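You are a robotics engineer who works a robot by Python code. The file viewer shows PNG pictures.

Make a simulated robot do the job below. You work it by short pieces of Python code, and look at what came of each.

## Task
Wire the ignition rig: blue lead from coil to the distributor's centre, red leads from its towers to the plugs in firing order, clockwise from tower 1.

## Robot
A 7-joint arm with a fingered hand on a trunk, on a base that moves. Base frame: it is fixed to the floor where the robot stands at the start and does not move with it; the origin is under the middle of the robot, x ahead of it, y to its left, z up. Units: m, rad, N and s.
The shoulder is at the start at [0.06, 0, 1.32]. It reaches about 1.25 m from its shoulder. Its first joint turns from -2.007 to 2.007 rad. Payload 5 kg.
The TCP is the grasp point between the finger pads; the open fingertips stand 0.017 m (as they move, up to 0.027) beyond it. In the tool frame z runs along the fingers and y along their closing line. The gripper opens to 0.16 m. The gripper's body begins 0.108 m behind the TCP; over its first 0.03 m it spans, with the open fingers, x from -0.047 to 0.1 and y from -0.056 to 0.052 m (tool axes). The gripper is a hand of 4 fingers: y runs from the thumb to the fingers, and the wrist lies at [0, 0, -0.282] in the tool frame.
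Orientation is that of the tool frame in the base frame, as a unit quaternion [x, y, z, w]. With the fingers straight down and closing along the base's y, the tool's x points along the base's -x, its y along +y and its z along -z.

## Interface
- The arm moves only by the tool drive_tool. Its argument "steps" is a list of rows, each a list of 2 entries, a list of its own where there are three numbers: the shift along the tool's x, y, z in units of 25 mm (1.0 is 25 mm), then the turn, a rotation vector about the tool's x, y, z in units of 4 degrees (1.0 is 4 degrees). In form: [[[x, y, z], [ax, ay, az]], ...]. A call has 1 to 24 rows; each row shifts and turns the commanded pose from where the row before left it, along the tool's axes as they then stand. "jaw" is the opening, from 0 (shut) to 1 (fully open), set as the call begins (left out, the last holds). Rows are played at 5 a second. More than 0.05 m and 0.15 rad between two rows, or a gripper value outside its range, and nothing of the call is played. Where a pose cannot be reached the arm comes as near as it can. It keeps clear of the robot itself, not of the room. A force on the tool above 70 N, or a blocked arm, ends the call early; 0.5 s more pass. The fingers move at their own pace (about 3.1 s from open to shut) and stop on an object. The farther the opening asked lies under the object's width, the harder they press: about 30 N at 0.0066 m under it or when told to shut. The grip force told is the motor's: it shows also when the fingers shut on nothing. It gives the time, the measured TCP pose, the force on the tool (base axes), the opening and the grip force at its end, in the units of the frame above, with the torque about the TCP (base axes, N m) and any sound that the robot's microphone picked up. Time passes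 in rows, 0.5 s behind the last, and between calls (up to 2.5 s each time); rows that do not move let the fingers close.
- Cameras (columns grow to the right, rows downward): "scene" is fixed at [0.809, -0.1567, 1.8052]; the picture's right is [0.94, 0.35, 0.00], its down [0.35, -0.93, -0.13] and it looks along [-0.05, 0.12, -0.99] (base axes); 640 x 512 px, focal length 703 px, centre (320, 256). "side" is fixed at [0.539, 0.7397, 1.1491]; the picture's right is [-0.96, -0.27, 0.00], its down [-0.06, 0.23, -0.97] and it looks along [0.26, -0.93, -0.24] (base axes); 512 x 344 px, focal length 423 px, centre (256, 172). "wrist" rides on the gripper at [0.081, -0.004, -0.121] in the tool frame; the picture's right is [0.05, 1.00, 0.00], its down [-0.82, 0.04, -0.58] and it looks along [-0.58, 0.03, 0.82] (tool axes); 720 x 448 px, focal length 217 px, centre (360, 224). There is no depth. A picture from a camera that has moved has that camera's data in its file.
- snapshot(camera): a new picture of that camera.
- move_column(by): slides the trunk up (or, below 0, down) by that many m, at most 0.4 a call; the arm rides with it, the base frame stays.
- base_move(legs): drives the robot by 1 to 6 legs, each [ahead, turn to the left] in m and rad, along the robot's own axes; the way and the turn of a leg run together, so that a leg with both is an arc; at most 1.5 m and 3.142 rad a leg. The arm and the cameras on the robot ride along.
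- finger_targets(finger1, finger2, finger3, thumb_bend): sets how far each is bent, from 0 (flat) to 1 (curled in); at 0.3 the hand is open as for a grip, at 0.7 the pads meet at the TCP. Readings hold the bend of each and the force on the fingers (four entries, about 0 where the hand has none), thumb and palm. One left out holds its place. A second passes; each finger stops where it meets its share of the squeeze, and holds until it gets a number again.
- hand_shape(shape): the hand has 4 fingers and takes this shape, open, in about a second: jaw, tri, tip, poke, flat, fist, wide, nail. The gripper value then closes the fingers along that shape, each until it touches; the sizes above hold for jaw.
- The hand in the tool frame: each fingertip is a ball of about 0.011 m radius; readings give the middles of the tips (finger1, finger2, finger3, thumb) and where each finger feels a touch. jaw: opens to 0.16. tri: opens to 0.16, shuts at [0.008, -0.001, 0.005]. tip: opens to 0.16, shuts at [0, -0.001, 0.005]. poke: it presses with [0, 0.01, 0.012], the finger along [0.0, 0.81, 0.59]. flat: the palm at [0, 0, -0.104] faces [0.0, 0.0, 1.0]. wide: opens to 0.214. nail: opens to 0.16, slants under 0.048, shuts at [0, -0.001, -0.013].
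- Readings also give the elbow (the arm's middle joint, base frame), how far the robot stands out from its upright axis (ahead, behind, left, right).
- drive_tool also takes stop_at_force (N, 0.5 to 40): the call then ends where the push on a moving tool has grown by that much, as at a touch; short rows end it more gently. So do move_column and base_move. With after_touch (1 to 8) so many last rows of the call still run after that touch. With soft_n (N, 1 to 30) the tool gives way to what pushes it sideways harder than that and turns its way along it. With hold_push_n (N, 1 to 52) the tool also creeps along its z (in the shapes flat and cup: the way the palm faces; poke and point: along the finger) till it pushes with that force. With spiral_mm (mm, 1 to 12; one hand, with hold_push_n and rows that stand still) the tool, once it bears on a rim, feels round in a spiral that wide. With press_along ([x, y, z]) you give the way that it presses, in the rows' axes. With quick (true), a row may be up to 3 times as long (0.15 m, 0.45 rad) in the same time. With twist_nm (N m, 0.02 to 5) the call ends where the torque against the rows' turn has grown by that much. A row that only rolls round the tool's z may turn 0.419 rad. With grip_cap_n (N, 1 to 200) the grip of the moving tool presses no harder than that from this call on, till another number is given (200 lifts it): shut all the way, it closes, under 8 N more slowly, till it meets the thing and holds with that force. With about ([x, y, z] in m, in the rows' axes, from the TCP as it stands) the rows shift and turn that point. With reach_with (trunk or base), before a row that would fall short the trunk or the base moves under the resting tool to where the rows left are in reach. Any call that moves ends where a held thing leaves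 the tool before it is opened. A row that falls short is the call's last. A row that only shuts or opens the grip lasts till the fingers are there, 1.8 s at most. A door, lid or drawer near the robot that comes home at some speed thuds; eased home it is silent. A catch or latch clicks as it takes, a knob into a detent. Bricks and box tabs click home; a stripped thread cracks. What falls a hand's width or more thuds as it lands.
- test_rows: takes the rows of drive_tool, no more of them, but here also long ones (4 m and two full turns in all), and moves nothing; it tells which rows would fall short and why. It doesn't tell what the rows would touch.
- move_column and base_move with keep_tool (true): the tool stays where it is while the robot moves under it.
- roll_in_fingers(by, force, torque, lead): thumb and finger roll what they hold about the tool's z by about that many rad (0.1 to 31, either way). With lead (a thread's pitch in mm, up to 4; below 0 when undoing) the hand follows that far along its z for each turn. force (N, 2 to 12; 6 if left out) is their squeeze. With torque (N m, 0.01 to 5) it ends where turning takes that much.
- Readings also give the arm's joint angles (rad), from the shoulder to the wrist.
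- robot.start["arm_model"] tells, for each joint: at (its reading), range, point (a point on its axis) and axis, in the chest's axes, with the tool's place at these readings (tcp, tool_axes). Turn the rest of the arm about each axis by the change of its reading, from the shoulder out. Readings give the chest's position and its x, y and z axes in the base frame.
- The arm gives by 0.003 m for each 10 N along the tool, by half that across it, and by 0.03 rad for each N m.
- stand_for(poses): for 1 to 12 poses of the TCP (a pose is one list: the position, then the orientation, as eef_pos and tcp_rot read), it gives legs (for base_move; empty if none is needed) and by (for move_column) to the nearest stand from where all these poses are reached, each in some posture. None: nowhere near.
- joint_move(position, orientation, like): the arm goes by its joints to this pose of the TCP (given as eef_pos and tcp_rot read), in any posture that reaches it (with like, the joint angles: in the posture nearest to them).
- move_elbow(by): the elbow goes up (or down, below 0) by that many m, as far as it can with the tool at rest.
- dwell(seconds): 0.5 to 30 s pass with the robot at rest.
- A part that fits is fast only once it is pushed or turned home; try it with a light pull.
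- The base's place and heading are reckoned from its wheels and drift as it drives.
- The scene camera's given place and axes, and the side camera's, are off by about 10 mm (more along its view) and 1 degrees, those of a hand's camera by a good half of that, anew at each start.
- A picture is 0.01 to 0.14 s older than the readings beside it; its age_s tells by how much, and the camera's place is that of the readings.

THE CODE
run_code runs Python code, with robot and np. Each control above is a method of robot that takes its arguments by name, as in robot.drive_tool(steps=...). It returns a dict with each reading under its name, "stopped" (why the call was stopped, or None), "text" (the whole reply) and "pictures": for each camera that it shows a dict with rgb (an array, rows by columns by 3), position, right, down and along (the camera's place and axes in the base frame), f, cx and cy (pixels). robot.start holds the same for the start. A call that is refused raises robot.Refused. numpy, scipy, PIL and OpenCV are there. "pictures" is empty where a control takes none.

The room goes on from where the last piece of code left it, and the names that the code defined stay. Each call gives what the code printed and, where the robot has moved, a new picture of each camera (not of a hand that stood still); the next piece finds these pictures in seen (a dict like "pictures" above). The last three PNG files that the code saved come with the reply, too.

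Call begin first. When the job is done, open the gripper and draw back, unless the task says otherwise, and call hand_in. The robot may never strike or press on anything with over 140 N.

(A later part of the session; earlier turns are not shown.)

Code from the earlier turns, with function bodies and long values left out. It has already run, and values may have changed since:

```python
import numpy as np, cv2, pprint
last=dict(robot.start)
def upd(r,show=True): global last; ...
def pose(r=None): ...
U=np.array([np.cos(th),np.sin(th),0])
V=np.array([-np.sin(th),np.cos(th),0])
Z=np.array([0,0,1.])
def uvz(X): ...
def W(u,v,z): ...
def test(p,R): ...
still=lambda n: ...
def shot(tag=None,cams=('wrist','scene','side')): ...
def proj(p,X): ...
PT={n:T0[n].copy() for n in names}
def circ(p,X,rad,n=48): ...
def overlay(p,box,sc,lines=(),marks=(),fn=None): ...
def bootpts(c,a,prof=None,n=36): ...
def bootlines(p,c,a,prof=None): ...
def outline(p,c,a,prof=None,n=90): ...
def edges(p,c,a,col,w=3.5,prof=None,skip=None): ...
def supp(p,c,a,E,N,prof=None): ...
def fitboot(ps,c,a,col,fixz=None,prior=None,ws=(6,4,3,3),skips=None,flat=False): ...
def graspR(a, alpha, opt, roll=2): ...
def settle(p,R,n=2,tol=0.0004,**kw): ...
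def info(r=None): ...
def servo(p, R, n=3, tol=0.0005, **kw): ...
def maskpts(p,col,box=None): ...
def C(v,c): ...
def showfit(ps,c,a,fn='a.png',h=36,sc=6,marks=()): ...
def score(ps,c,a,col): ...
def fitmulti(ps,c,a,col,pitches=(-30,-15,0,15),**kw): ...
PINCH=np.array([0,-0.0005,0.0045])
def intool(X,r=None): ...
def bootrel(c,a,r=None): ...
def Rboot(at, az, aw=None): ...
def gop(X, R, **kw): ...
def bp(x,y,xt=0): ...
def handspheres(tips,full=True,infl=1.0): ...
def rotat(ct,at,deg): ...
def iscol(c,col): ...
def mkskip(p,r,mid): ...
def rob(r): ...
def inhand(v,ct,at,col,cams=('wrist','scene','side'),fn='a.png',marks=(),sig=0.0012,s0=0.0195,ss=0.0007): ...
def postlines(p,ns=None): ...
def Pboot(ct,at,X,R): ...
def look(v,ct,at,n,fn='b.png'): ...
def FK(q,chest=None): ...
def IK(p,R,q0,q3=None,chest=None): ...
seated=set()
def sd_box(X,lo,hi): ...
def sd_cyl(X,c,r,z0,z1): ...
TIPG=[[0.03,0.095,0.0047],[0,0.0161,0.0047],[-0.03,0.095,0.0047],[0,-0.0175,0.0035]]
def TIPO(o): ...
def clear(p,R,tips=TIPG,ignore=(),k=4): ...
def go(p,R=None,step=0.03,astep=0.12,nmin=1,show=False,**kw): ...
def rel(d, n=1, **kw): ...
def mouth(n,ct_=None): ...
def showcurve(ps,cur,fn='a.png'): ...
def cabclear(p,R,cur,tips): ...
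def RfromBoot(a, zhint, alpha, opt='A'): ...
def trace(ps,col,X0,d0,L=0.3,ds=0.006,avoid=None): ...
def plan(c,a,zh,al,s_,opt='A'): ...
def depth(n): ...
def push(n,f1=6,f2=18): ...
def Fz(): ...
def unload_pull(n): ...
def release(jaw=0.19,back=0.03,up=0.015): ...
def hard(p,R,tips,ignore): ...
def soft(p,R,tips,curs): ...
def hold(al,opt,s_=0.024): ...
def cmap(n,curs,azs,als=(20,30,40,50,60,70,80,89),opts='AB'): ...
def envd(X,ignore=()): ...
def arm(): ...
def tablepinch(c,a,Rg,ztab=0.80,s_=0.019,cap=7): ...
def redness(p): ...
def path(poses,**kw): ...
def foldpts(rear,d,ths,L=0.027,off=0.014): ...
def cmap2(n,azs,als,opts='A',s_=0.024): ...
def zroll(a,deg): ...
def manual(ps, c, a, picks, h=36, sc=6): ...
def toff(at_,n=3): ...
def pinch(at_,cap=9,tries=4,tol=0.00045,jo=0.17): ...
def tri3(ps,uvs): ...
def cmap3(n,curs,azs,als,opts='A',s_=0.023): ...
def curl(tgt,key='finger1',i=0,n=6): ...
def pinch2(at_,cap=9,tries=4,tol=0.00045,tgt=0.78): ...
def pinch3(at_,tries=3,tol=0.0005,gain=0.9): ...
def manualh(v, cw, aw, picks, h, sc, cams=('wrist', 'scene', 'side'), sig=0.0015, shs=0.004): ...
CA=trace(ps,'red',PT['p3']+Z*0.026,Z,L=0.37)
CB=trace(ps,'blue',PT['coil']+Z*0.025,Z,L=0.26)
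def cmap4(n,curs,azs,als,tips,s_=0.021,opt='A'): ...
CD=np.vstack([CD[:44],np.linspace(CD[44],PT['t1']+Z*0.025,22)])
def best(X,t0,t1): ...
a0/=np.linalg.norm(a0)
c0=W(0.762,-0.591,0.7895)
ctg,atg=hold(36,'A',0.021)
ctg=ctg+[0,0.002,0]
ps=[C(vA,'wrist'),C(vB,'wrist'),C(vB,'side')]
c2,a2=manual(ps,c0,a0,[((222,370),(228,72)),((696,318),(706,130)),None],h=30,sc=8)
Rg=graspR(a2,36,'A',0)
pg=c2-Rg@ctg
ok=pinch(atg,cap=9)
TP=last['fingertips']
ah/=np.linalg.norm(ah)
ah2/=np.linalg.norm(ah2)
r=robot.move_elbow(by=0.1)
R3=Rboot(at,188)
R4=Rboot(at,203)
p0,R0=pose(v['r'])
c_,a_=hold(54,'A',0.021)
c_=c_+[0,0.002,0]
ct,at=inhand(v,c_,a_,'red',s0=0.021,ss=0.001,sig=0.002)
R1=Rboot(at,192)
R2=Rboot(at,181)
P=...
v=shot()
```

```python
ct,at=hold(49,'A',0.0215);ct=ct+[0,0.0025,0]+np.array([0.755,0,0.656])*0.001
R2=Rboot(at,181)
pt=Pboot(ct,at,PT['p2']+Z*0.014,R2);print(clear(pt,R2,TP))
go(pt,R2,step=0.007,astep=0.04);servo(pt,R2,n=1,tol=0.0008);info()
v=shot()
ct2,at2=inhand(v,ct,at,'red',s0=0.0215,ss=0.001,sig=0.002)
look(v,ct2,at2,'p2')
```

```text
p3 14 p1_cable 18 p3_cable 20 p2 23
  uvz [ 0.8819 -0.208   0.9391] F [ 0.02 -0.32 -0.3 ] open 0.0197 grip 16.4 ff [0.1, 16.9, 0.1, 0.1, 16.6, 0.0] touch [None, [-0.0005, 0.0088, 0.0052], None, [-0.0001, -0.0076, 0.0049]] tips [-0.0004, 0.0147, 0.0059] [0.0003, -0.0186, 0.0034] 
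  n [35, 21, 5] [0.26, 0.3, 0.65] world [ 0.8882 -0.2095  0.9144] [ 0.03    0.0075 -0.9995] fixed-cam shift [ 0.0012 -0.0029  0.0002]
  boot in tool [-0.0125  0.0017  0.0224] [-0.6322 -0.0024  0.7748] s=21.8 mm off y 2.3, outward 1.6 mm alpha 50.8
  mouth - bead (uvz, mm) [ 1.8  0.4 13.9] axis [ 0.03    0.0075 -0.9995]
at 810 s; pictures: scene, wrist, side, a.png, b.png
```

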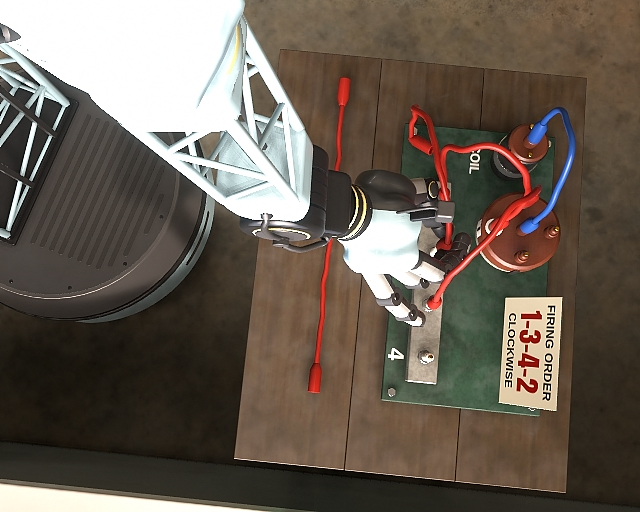

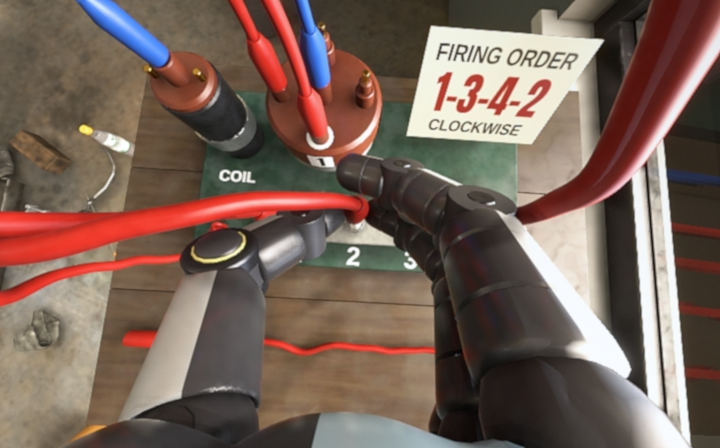

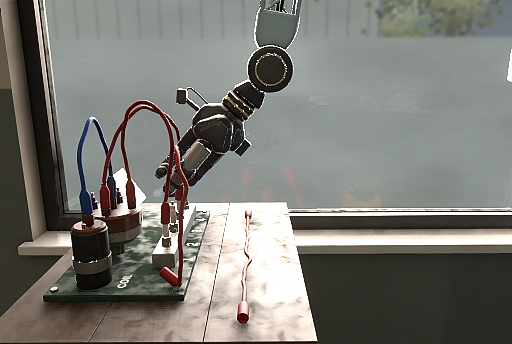

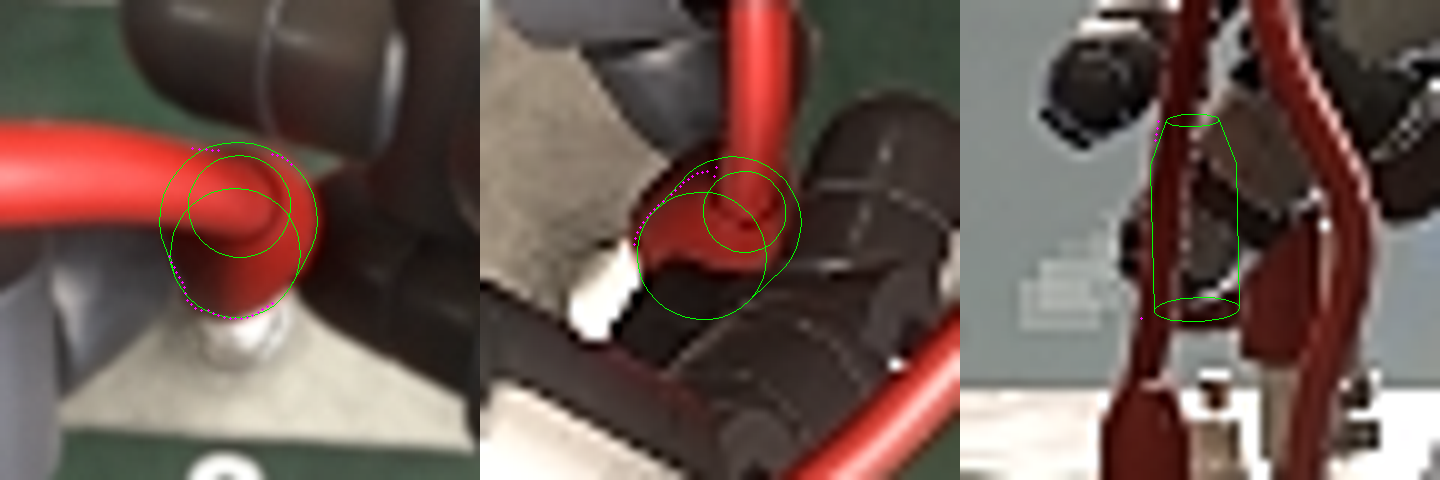

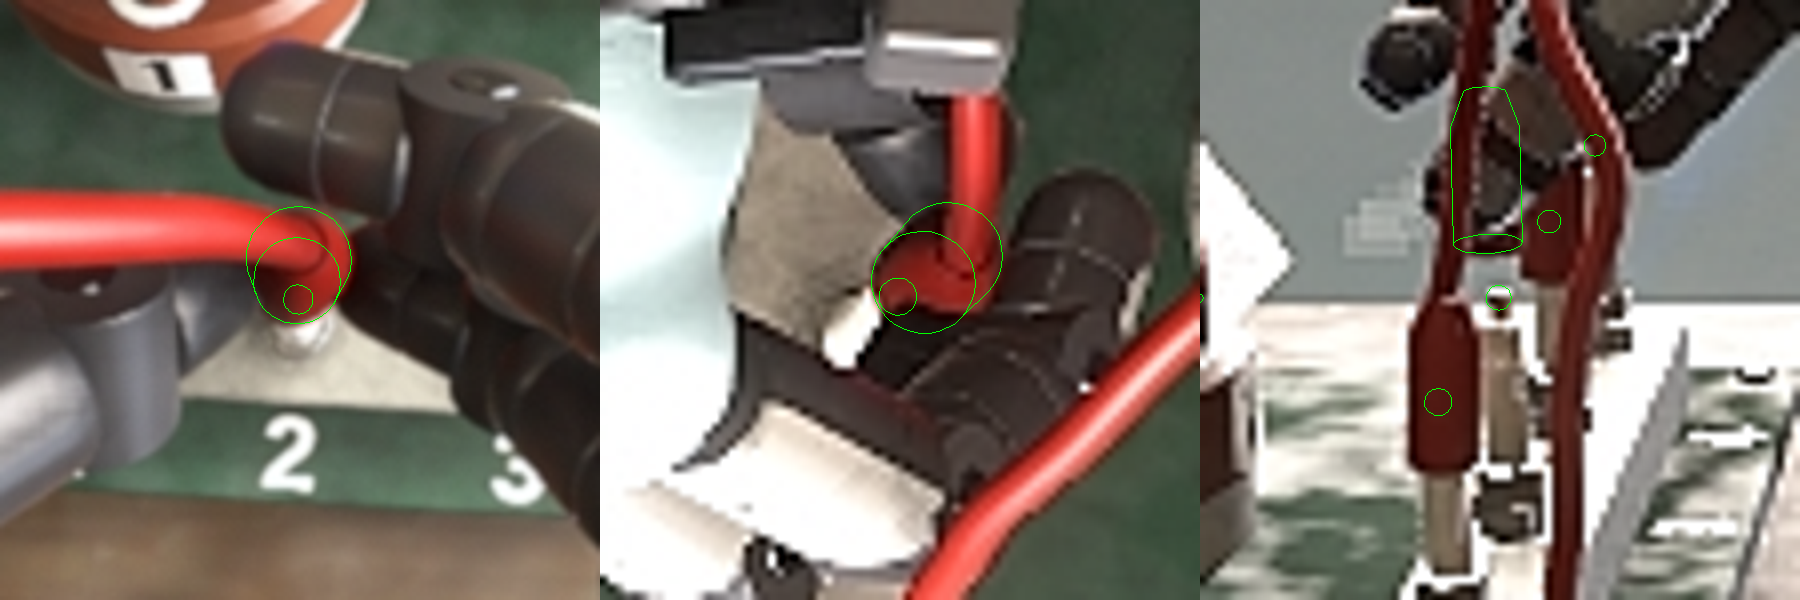

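```python
ct,at=ct2.copy(),at2.copy()
rel(W(-0.002,-0.0006,-0.004),2,tail=still(1));mouth('p2')
ok=push('p2')
if ok and 'snap' in str(last.get('heard','')): unload_pull('p2')
v=shot();look(v,ct,at,'p2')
```

```text
mouth - bead [-0.6  1.1  9.7]
  uvz [ 0.8815 -0.2096  0.9168] F [-0.77  0.21  1.  ] open 0.0197 grip 17.4 ff [0.1, 17.3, 0.0, 0.0, 17.0, 0.0] touch [None, [0.0, 0.0084, 0.0048], None, [0.0, -0.0083, 0.0036]] tips [-0.0004, 0.0147, 0.0059] [0.0003, -0.0186, 0.0034] stopped in row 15: the force on the tool changed by as much as was asked; the commanded pose now lies on the row's line, as far along as the tool got
  mouth - bead [ 0.4 -1.3 -8.8]
  >> heard snap
  uvz [ 0.8789 -0.2098  0.9082] F [-0.62 -1.49 15.  ] open 0.0192 grip 19.4 ff [0.1, 20.0, 0.0, 0.1, 18.9, 0.0] touch [None, [0.0001, 0.0072, 0.0057], None, [0.0003, -0.0079, 0.0033]] tips [-0.0002, 0.0162, 0.0055] [-0.0003, -0.0169, 0.0032] 
   heard snap
  mouth - bead [ -2.1  -1.4 -17.3]
  uvz [ 0.8815 -0.2084  0.911 ] F [-0.43 -1.79  0.78] open 0.0193 grip 17.5 ff [0.0, 18.2, 0.0, 0.0, 17.3, 0.1] touch [None, [0.0003, 0.0082, 0.0054], None, [-0.0006, -0.0084, 0.003]] tips [-0.0002, 0.0162, 0.0055] [0.0002, -0.0177, 0.003] 
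  uvz [ 0.8816 -0.2084  0.9115] F [-0.35 -0.58 -3.8 ] open 0.0194 grip 17.0 ff [0.0, 17.0, 0.0, 0.0, 16.3, 0.2] touch [None, [0.0004, 0.0076, 0.0048], None, [0.0006, -0.008, 0.0033]] tips [-0.0002, 0.0162, 0.0055] [0.0002, -0.0177, 0.003] 
  mouth - bead [  0.3  -0.  -14.1]
  holds a pull: True
  mouth - bead (uvz, mm) [  0.5  -0.1 -14.3] axis [ 0.0316  0.0053 -0.9995]
at 823 s; pictures: scene, wrist, side, b.png
```

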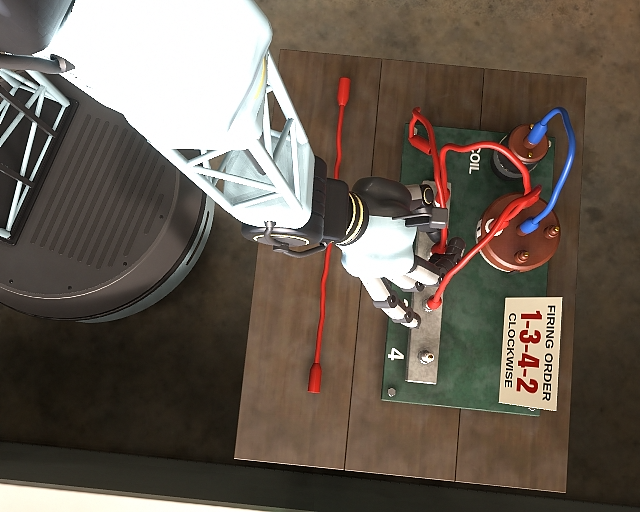

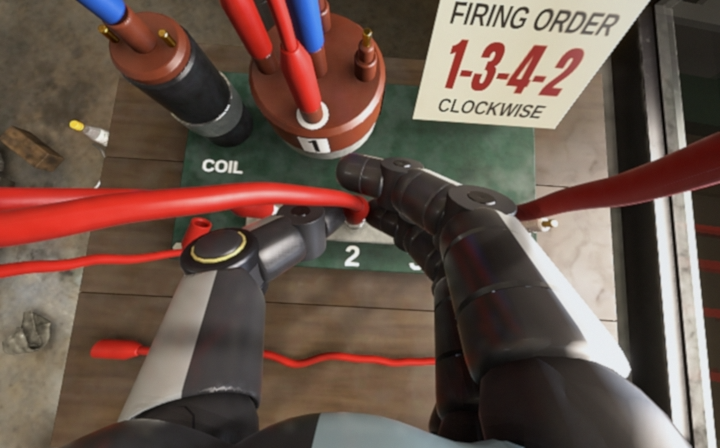

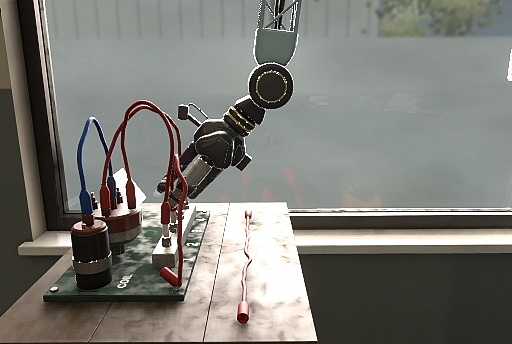

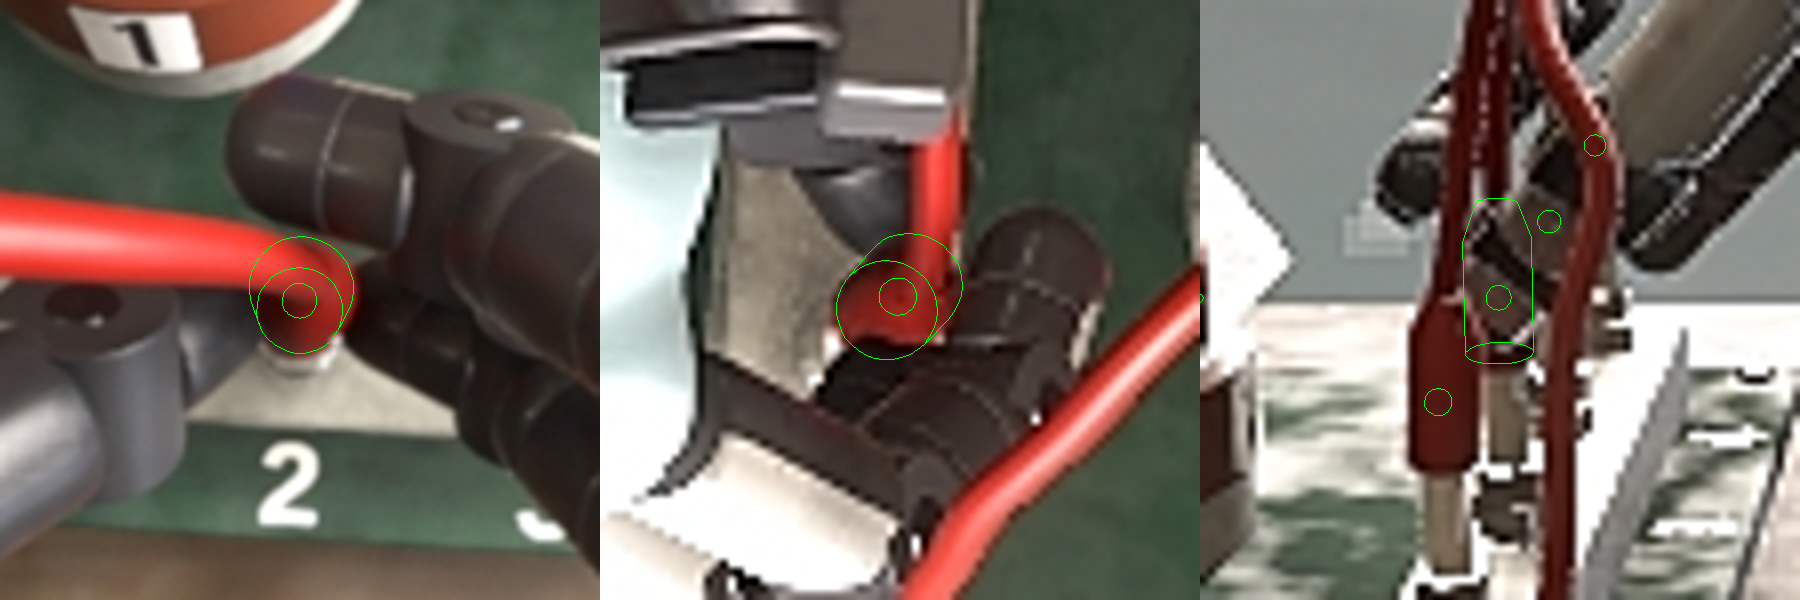

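```python
seated.add('p2')
r=robot.finger_targets(finger2=0.63,thumb_bend=0.63,finger1=0.63);upd(r,False);info();print(last['bend'],last['fingertips'][0])
p0,R0=pose();TP=last['fingertips']
P=[(p0+W(-0.02,0.0,0.004),R0),(p0+W(-0.06,-0.005,0.02),R0)]
for p_,R_ in P:print(clear(p_,R_,TP))
path(P,step=0.008,stop_at_force=4);info()
if not last['stopped']:
    go(W(0.75,-0.16,0.96),Rboot(hold(40,'A')[1],180),step=0.02,jaw=0.18);info();arm()
v=shot()
ps=[C(v,'wrist'),C(v,'scene'),C(v,'side')]
curC=trace(ps,'red',PT['p2']+Z*0.026,Z+V*0.3,L=0.38)
print(np.array([uvz(x) for x in curC[::4]]).round(3),uvz(curC[-1]))
showcurve(ps,[curC],fn='b.png')
```

```text
uvz [ 0.8819 -0.2083  0.9113] F [-0.08  0.28 -0.62] open 0.044 grip 0.1 ff [0.1, 0.0, 0.0, 0.0, 0.0, 0.1] touch None tips [0.0005, 0.0249, 0.0065] [0.0002, -0.0269, 0.0044] 
[0.63, 0.63, 0.27, 0.63] [0.03, 0.0229, 0.0052]
p2 6 p2_cable 8 p3_cable 15 p3 20
p2_cable 33 p2 36 p3_cable 40 p3 46
  uvz [ 0.8218 -0.2148  0.9294] F [0.33 0.84 0.6 ] open 0.0445 grip 0.1 ff [0.0, 0.0, 0.0, 0.0, 0.1, 0.1] touch None tips [0.0005, 0.0249, 0.0065] [0.0002, -0.0269, 0.0044] 
  uvz [ 0.7504 -0.1598  0.96  ] F [-0.19  0.05  0.4 ] open 0.0286 grip 0.0 ff [0.0, 0.0, 0.0, 0.0, 0.1, 0.0] touch None tips [0.0005, 0.0249, 0.0065] [0.0002, -0.0269, 0.0044] 
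  q [0.047, 0.874, 0.009, 2.475, -0.267, -1.068, 1.491] elbow [ 0.58 -0.18  1.6 ]
[[ 0.886 -0.21   0.926]
 [ 0.884 -0.203  0.949]
 [ 0.88  -0.192  0.97 ]
 [ 0.876 -0.173  0.984]
 [ 0.871 -0.154  0.998]
 [ 0.863 -0.133  1.005]
 [ 0.856 -0.11   1.006]
 [ 0.85  -0.087  1.001]
 [ 0.841 -0.069  0.988]
 [ 0.836 -0.056  0.969]
 [ 0.836 -0.046  0.947]
 [ 0.839 -0.041  0.924]
 [ 0.84  -0.037  0.9  ]
 [ 0.841 -0.036  0.876]
 [ 0.842 -0.037  0.852]
 [ 0.845 -0.041  0.829]] [ 0.8508 -0.045   0.8124]
at 830 s; pictures: scene, wrist, side, b.png
```

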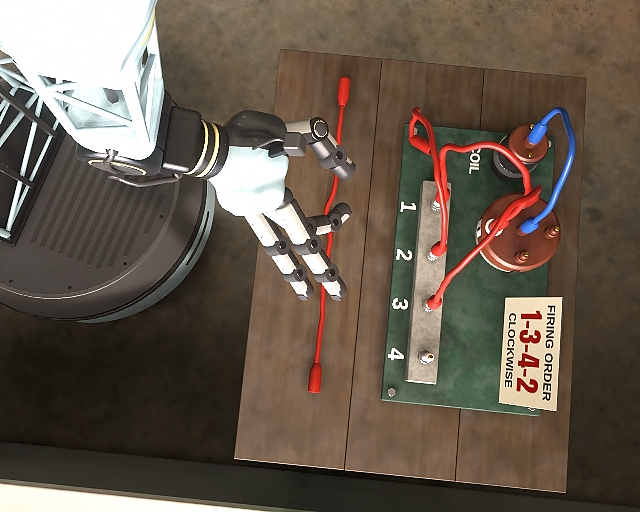

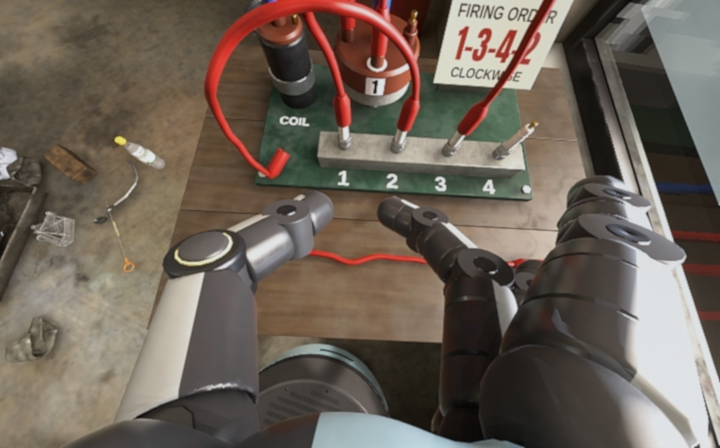

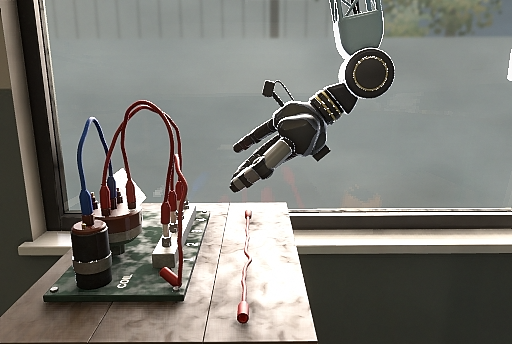

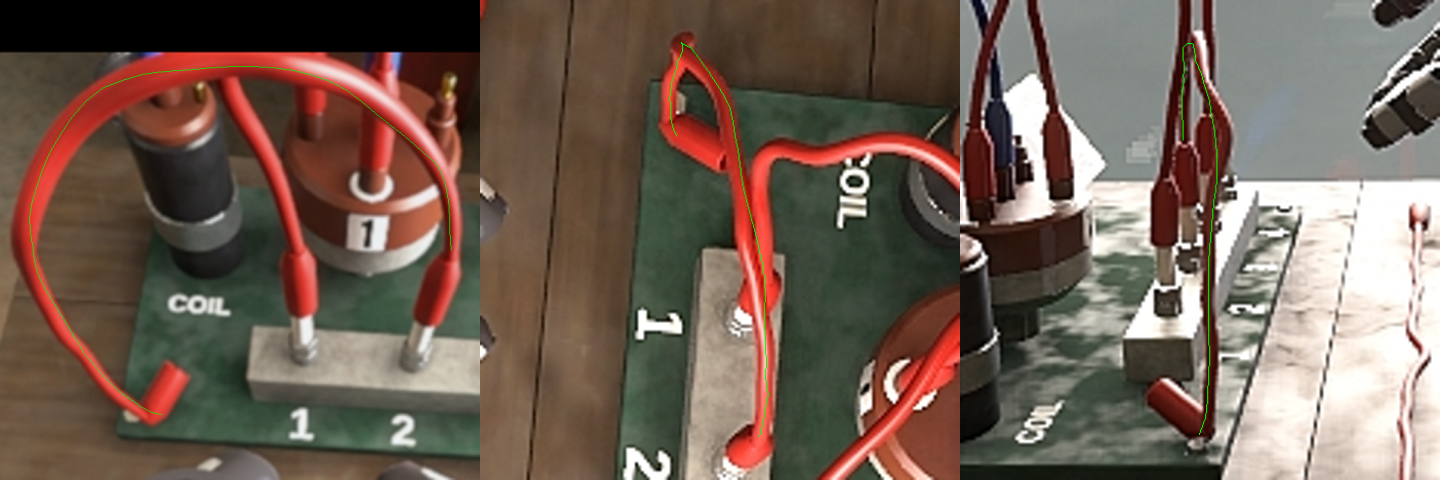

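```python
v=shot('resume')
from PIL import Image
for c in ('scene','side','wrist'):
    Image.fromarray(v[c]['rgb']).resize((v[c]['rgb'].shape[1]*2,v[c]['rgb'].shape[0]*2),Image.LANCZOS).save(c+'_x2.png')
```

```text
at 830 s; pictures: scene, wrist, side, scene_x2.png, side_x2.png, wrist_x2.png
```

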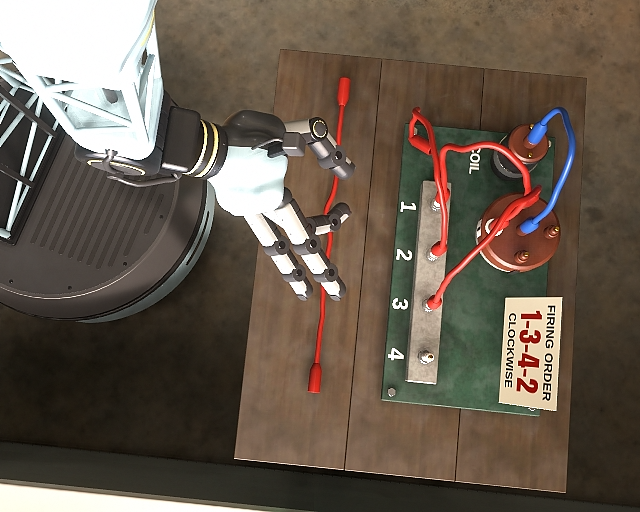

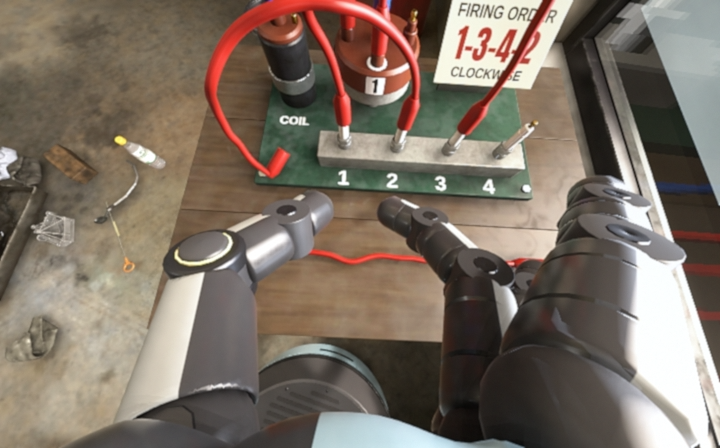

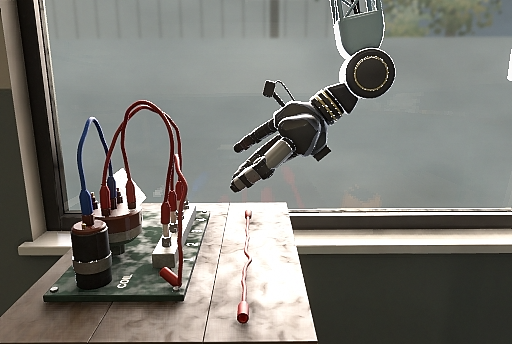

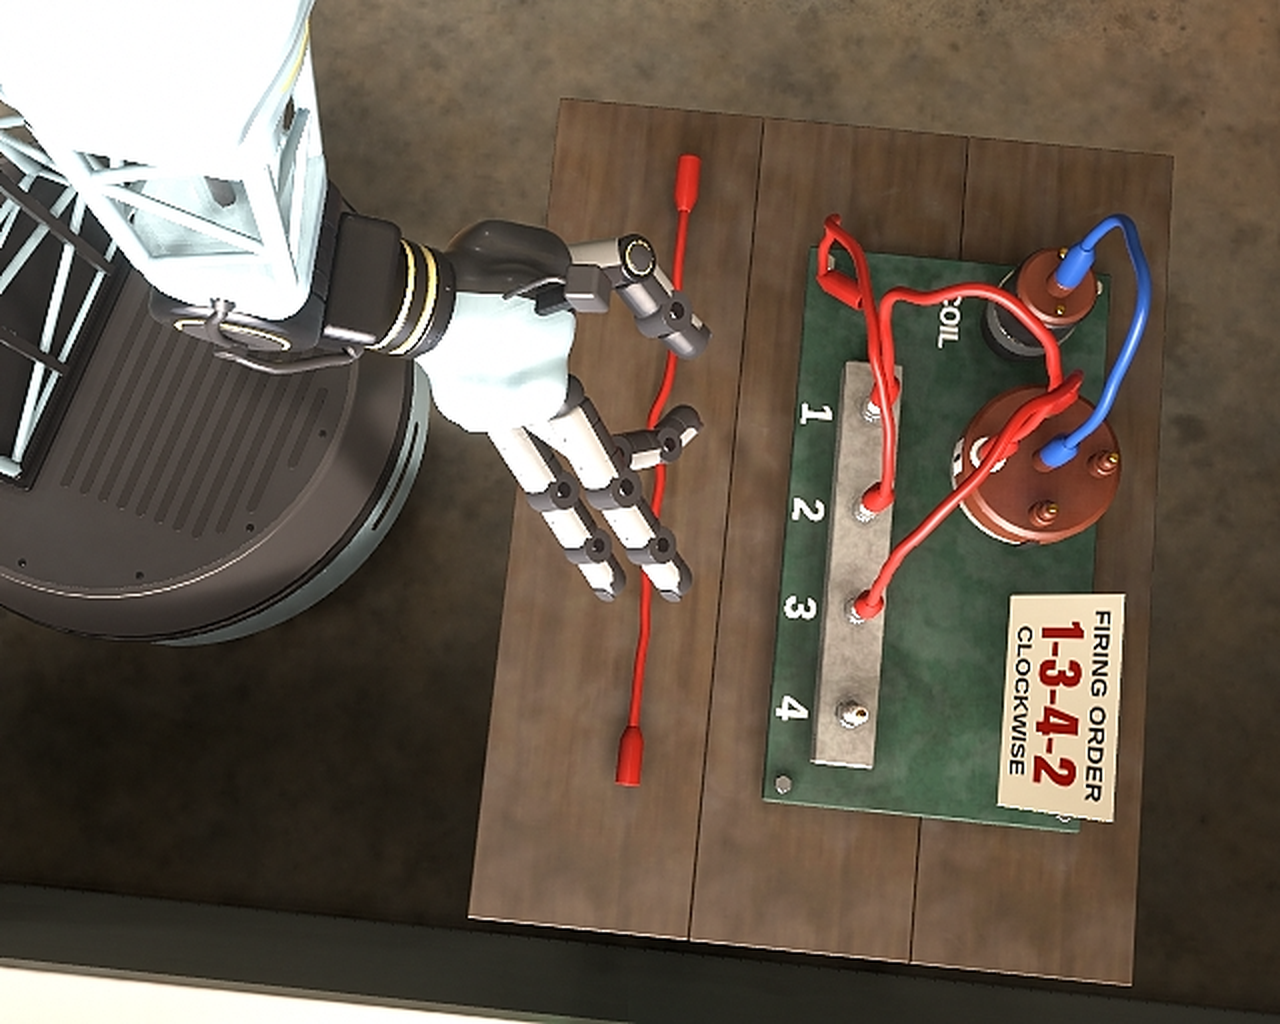

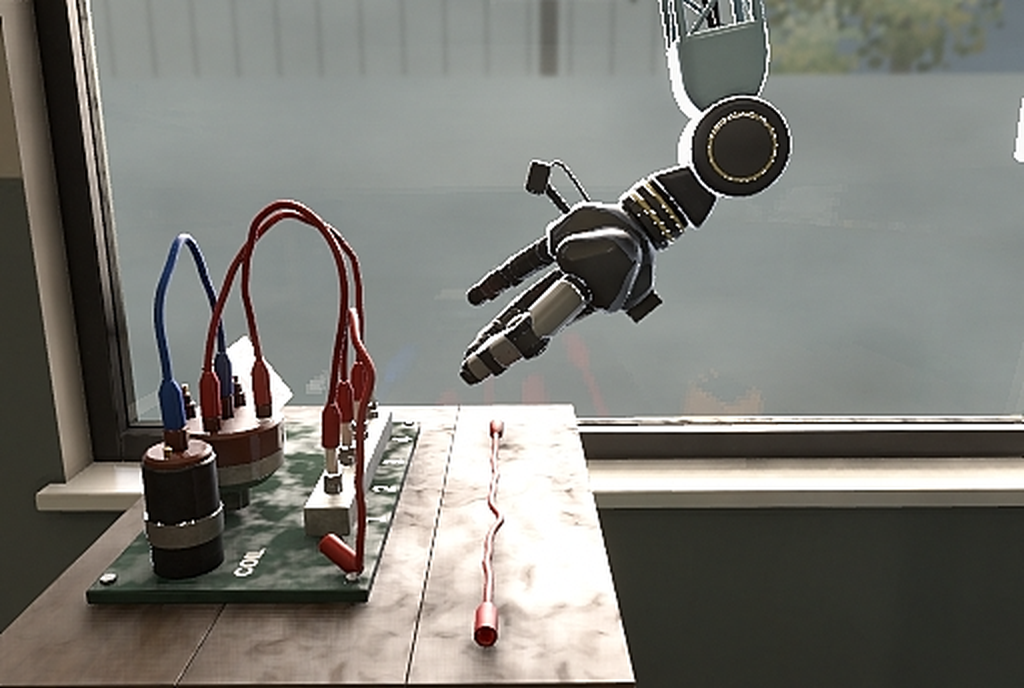

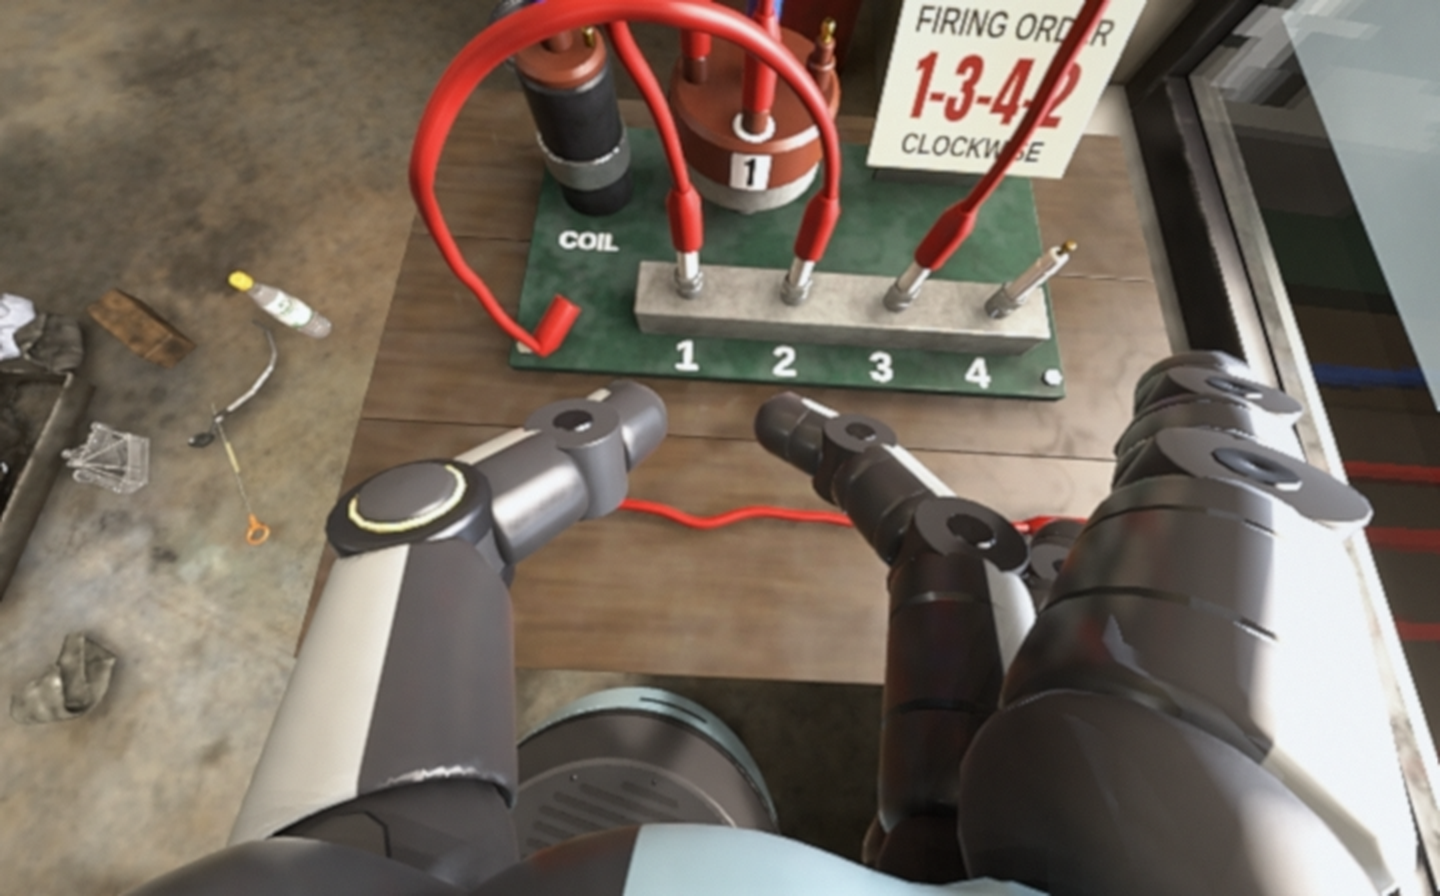

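```python
print(seated)
s0=set(seated)
cmap3('tE',[CB,CA,CD],range(270,391,10),(35,45,55,65,75),'A')
seated.add('tS');cmap3('tE',[CB,CA,CD],range(270,391,10),(35,45,55,65,75),'A');seated.discard('tS')
cmap3('tS',[CB,CA,CD],range(210,321,10),(35,45,55,65,75),'A')
seated.add('tE');cmap3('tS',[CB,CA,CD],range(210,321,10),(35,45,55,65,75),'A');seated.discard('tE')
print(seated==s0)
```

```text
{'t1', 'tC', 'p2', 'tN', 'p3', 'p1', 'coil'}
tE A    alpha (35, 45, 55, 65, 75)
 270  -11 tC    12 | -12 tC     7 | -13 tC     2 | -15 tC    -3 | -17 tC    -9 |
 280   -7 tC    16 |  -7 tC    12 |  -8 tC     8 | -10 tC     2 | -12 tC    -3 |
 290   -4 tC    21 |  -4 tC    17 |  -4 tC    13 |  -5 tC     8 |  -6 tC    -3 |
 300   -0 tC    25 |  -0 tC    22 |  -0 tC    18 |  -0 tC    14 |  -1 tC    -7 |
 310    4 tC    28 |   4 tC    26 |   3 tC    23 |   3 tC    15 |   3 tC    -6 |
 320    8 tC    31 |   8 tC    30 |   7 tC    27 |   7 tC    16 |   7 tC    -2 |
 330   12 tC    33 |  11 tC    33 |  11 tC    31 |  11 tC    17 |  11 tC     3 |
 340   15 tC    35 |  14 tC    35 |  14 tC    34 |  14 tC    20 |  14 tC     3 |
 350   17 tC    28 |  17 tC    25 |  15 coil  24 |  12 coil  21 |  11 coil  -2 |
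 360    9 coil  16 |   6 coil  14 |   4 coil  15 |   2 coil  14 |  -4 coil  -4 |
 370   -0 coil  13 |  -3 coil  13 |  -5 coil  14 |  -7 coil  15 |  -9 coil  -1 |
 380   -9 coil  16 |  -6 coil  18 |  -2 coil  20 |   3 coil  24 |   5 tN     6 |
 390   -9 coil  23 |  -7 coil  26 |  -6 coil  23 |  -7 coil  18 | -10 coil   1 |
tE A    alpha (35, 45, 55, 65, 75)
 270  -11 tC    12 | -12 tC     7 | -13 tC     2 | -15 tC    -3 | -17 tC    -9 |
 280  -12 tS    16 |  -8 tS    12 |  -8 tC     8 | -10 tC     2 | -12 tC    -3 |
 290  -13 tS    21 | -10 tS    17 |  -7 tS    13 |  -5 tC     8 |  -6 tC    -3 |
 300  -10 tS    25 |  -9 tS    22 |  -7 tS    18 |  -6 tS    14 |  -4 tS    -7 |
 310   -4 tS    28 |  -5 tS    26 |  -5 tS    23 |  -5 tS    15 |  -5 tS    -6 |
 320    2 tS    31 |   0 tS    30 |  -1 tS    27 |  -2 tS    16 |  -3 tS    -2 |
 330    7 tS    33 |   6 tS    33 |   5 tS    31 |   3 tS    17 |   1 tS     3 |
 340   11 tS    35 |  11 tS    35 |  10 tS    34 |   8 tS    20 |   6 tS     3 |
 350   14 tS    28 |  14 tS    25 |  14 tS    24 |  12 coil  21 |  11 coil  -2 |
 360    9 coil  16 |   6 coil  14 |   4 coil  15 |   2 coil  14 |  -4 coil  -4 |
 370   -0 coil  13 |  -3 coil  13 |  -5 coil  14 |  -7 coil  15 |  -9 coil  -1 |
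 380   -9 coil  16 |  -6 coil  18 |  -2 coil  20 |   3 coil  24 |   5 tN     6 |
 390   -9 coil  23 |  -7 coil  26 |  -6 coil  23 |  -7 coil  18 | -10 coil   1 |
tS A    alpha (35, 45, 55, 65, 75)
 210  -11 t1   -20 | -10 t1   -20 |  -9 t1   -19 |  -7 t1   -17 |  -5 t1   -19 |
 220  -12 card -21 | -12 card -19 |  -8 card -18 |  -6 t1   -18 |  -6 t1   -16 |
 230  -13 card -17 | -12 card -19 |  -9 card -19 |  -7 card -19 |  -5 card -17 |
 240   -8 card  -1 |  -2 card  -3 |   1 card  -9 |   3 t1    -9 |   1 t1   -11 |
 250   -0 card  15 |   6 card  11 |  10 t1     3 |   8 t1    -3 |   6 t1    -8 |
 260    7 card  27 |  14 card  24 |  14 t1    16 |  14 t1     5 |  11 t1    -4 |
 270   15 card  30 |  18 t1    30 |  18 t1    25 |  18 t1    13 |  17 t1     1 |
 280   19 tC    33 |  19 tC    32 |  19 tC    25 |  19 tC    10 |  18 tE     4 |
 290   16 tE    35 |  15 tE    35 |  15 tE    25 |  15 tE     7 |  14 tE    -2 |
 300   11 tE    35 |  11 tE    35 |  11 tE    25 |  10 tE     4 |  10 tE    -8 |
 310    6 tE    33 |   7 tE    32 |   7 tE    26 |   7 tE     1 |   7 tE   -13 |
 320    3 tE    30 |   4 tE    29 |   5 tE    26 |   5 tC    -0 |   5 tC   -16 |
tS A    alpha (35, 45, 55, 65, 75)
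 210  -11 t1   -20 | -10 t1   -20 |  -9 t1   -19 |  -7 t1   -17 |  -5 t1   -19 |
 220  -12 card -21 | -12 card -19 |  -8 card -18 |  -6 t1   -18 |  -6 t1   -16 |
 230  -13 card -17 | -12 card -19 |  -9 card -19 |  -7 card -19 |  -5 card -17 |
 240   -8 card  -1 |  -2 card  -3 |   1 card  -9 |   3 t1    -9 |   1 t1   -11 |
 250   -0 card  15 |   6 card  11 |  10 t1     3 |   8 t1    -3 |   6 t1    -8 |
 260    7 card  27 |  14 card  24 |  14 t1    16 |  14 t1     5 |  11 t1    -4 |
 270   15 card  30 |  18 t1    30 |  18 t1    25 |  18 t1    13 |  17 t1     1 |
 280   16 tE    33 |  15 tE    32 |  15 tE    25 |  14 tE    10 |  12 tE     4 |
 290   11 tE    35 |  10 tE    35 |   9 tE    25 |   7 tE     7 |   5 tE    -2 |
 300    5 tE    35 |   4 tE    35 |   2 tE    25 |   0 tE     4 |  -2 tE    -8 |
 310   -2 tE    33 |  -3 tE    32 |  -5 tE    26 |  -6 tE     1 |  -8 tE   -13 |
 320   -8 tE    30 |  -9 tE    29 | -10 tE    26 | -10 tE    -0 | -10 tE   -16 |
True
at 830 s; pictures: none, as the robot has not moved
```

```python
print(uvz(curC[0]),uvz(curC[-1]),len(curC))
for i in range(0,len(curC),3):print(i,uvz(curC[i]))
showcurve([C(v,k) for k in ('wrist','scene','side')],[curC],'a.png')
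print(last['chest position'] if 'chest position' in last else [k for k in last])
print(PINCH,TIPG)
```

```text
[ 0.8864 -0.2099  0.9265] [ 0.8508 -0.045   0.8124] 64
0 [ 0.8864 -0.2099  0.9265]
3 [ 0.885  -0.2046  0.9436]
6 [ 0.8831 -0.1982  0.9603]
9 [ 0.8792 -0.187   0.9735]
12 [ 0.8757 -0.173   0.9842]
15 [ 0.8728 -0.1586  0.9946]
18 [ 0.867  -0.1434  1.0021]
21 [ 0.8603 -0.1271  1.0058]
24 [ 0.8561 -0.1096  1.0061]
27 [ 0.8521 -0.0923  1.0036]
30 [ 0.8456 -0.0778  0.9953]
33 [ 0.84   -0.0654  0.9836]
36 [ 0.8365 -0.0555  0.9691]
39 [ 0.8352 -0.0483  0.9527]
42 [ 0.8377 -0.0433  0.9355]
45 [ 0.8394 -0.0399  0.918 ]
48 [ 0.8402 -0.0368  0.9003]
51 [ 0.841  -0.0354  0.8824]
54 [ 0.8413 -0.036   0.8644]
57 [ 0.8428 -0.0382  0.8466]
60 [ 0.8455 -0.0407  0.829 ]
63 [ 0.8508 -0.045   0.8124]
[0.1404, -0.0012, 1.3148]
[ 0.     -0.0005  0.0045] [[0.03, 0.095, 0.0047], [0, 0.0161, 0.0047], [-0.03, 0.095, 0.0047], [0, -0.0175, 0.0035]]
at 830 s; pictures: a.png
```

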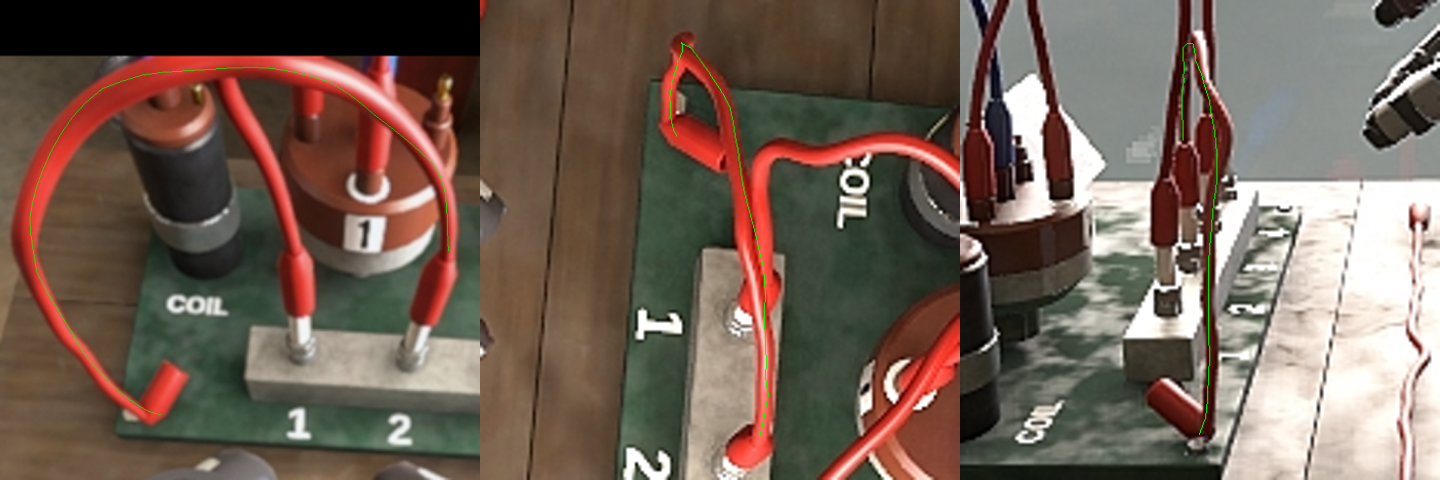

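```python
Xc=curC[54];dc=curC[57]-curC[51];dc/=np.linalg.norm(dc);print(uvz(Xc),uvz(dc))
Rc=RfromBoot(dc,U,28,'A');pc=Xc-Rc@PINCH
print(clear(pc,Rc,TIPO(0.024)),'|',uvz(Rc[:,2]),uvz(Rc[:,1]))
pre=pc-Rc[:,2]*0.04
print(test(pre,Rc))
r=robot.move_column(by=0.10,keep_tool=True);upd(r,False);print(last['chest position']);arm()
print(test(pre,Rc))
```

```text
[ 0.8413 -0.036   0.8644] [ 0.051  -0.0774 -0.9957]
p1 35 board 38 p1_cable 40 block 41 | [ 0.9058 -0.0328 -0.4225] [-0.     -0.997   0.0775]
every row is in reach
fingertips at the last pose, as now bent (base frame): [[0.812, 0.058, 0.925], [0.793, 0.153, 0.881], [0.789, 0.047, 0.871], [0.778, 0.203, 0.878]]
[0.1411, 0.001, 1.4138]
  q [0.042, 1.122, 0.002, 2.356, -0.257, -1.196, 1.461] elbow [ 0.64 -0.19  1.59]
every row is in reach
fingertips at the last pose, as now bent (base frame): [[0.813, 0.059, 0.925], [0.794, 0.154, 0.881], [0.789, 0.048, 0.871], [0.778, 0.204, 0.878]]
at 832 s; pictures: scene, wrist, side
```

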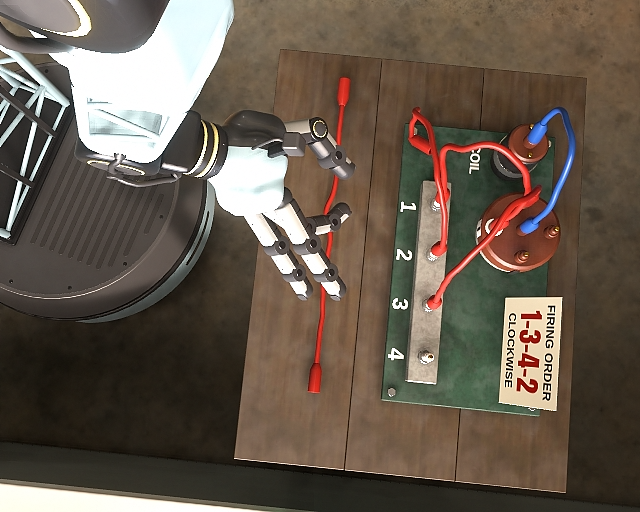

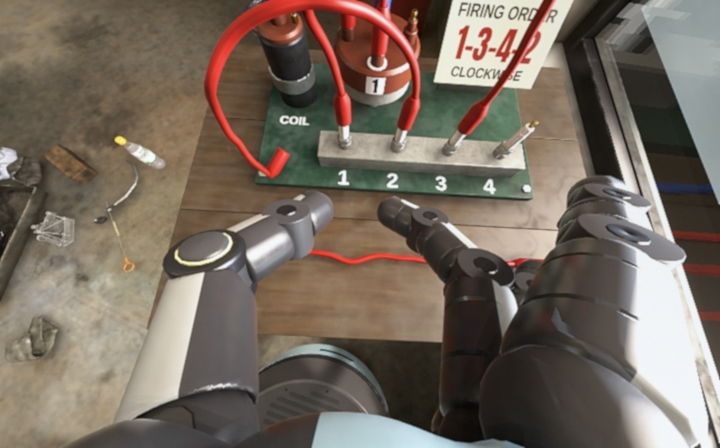

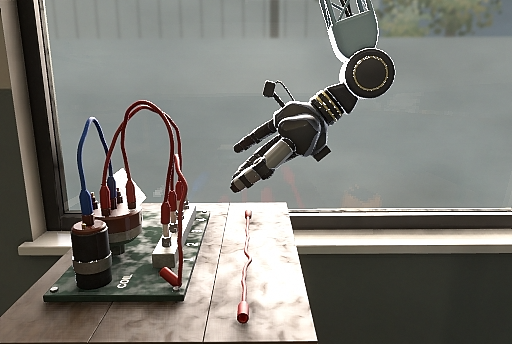

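```python
go(pre-Rc[:,2]*0.02+Z*0.01,Rc,step=0.02,jaw=0.15);go(pre,Rc,step=0.01);info();arm()
v=shot('preC')
out=[]
for k,h,sc in(('wrist',80,3),('scene',40,6),('side',40,6)):
    p=C(v,k);y=np.round(proj(p,Xc));out.append(overlay(p,(y[0]-h,y[1]-h,y[0]+h,y[1]+h),sc,[proj(p,curC)],[proj(p,Xc)]))
Image.fromarray(np.hstack(out)).save('a.png')
```

```text
uvz [ 0.8015 -0.0341  0.8833] F [ 0.19 -0.05  0.  ] open 0.0245 grip 0.1 ff [0.0, 0.0, 0.0, 0.0, 0.1, 0.2] touch None tips [-0.0005, 0.0234, 0.0063] [-0.0001, -0.024, 0.0038] 
  q [-0.138, 1.445, 0.157, 2.128, -0.003, -1.56, 1.318] elbow [ 0.69 -0.11  1.43]
at 836 s; pictures: scene, wrist, side, a.png
```

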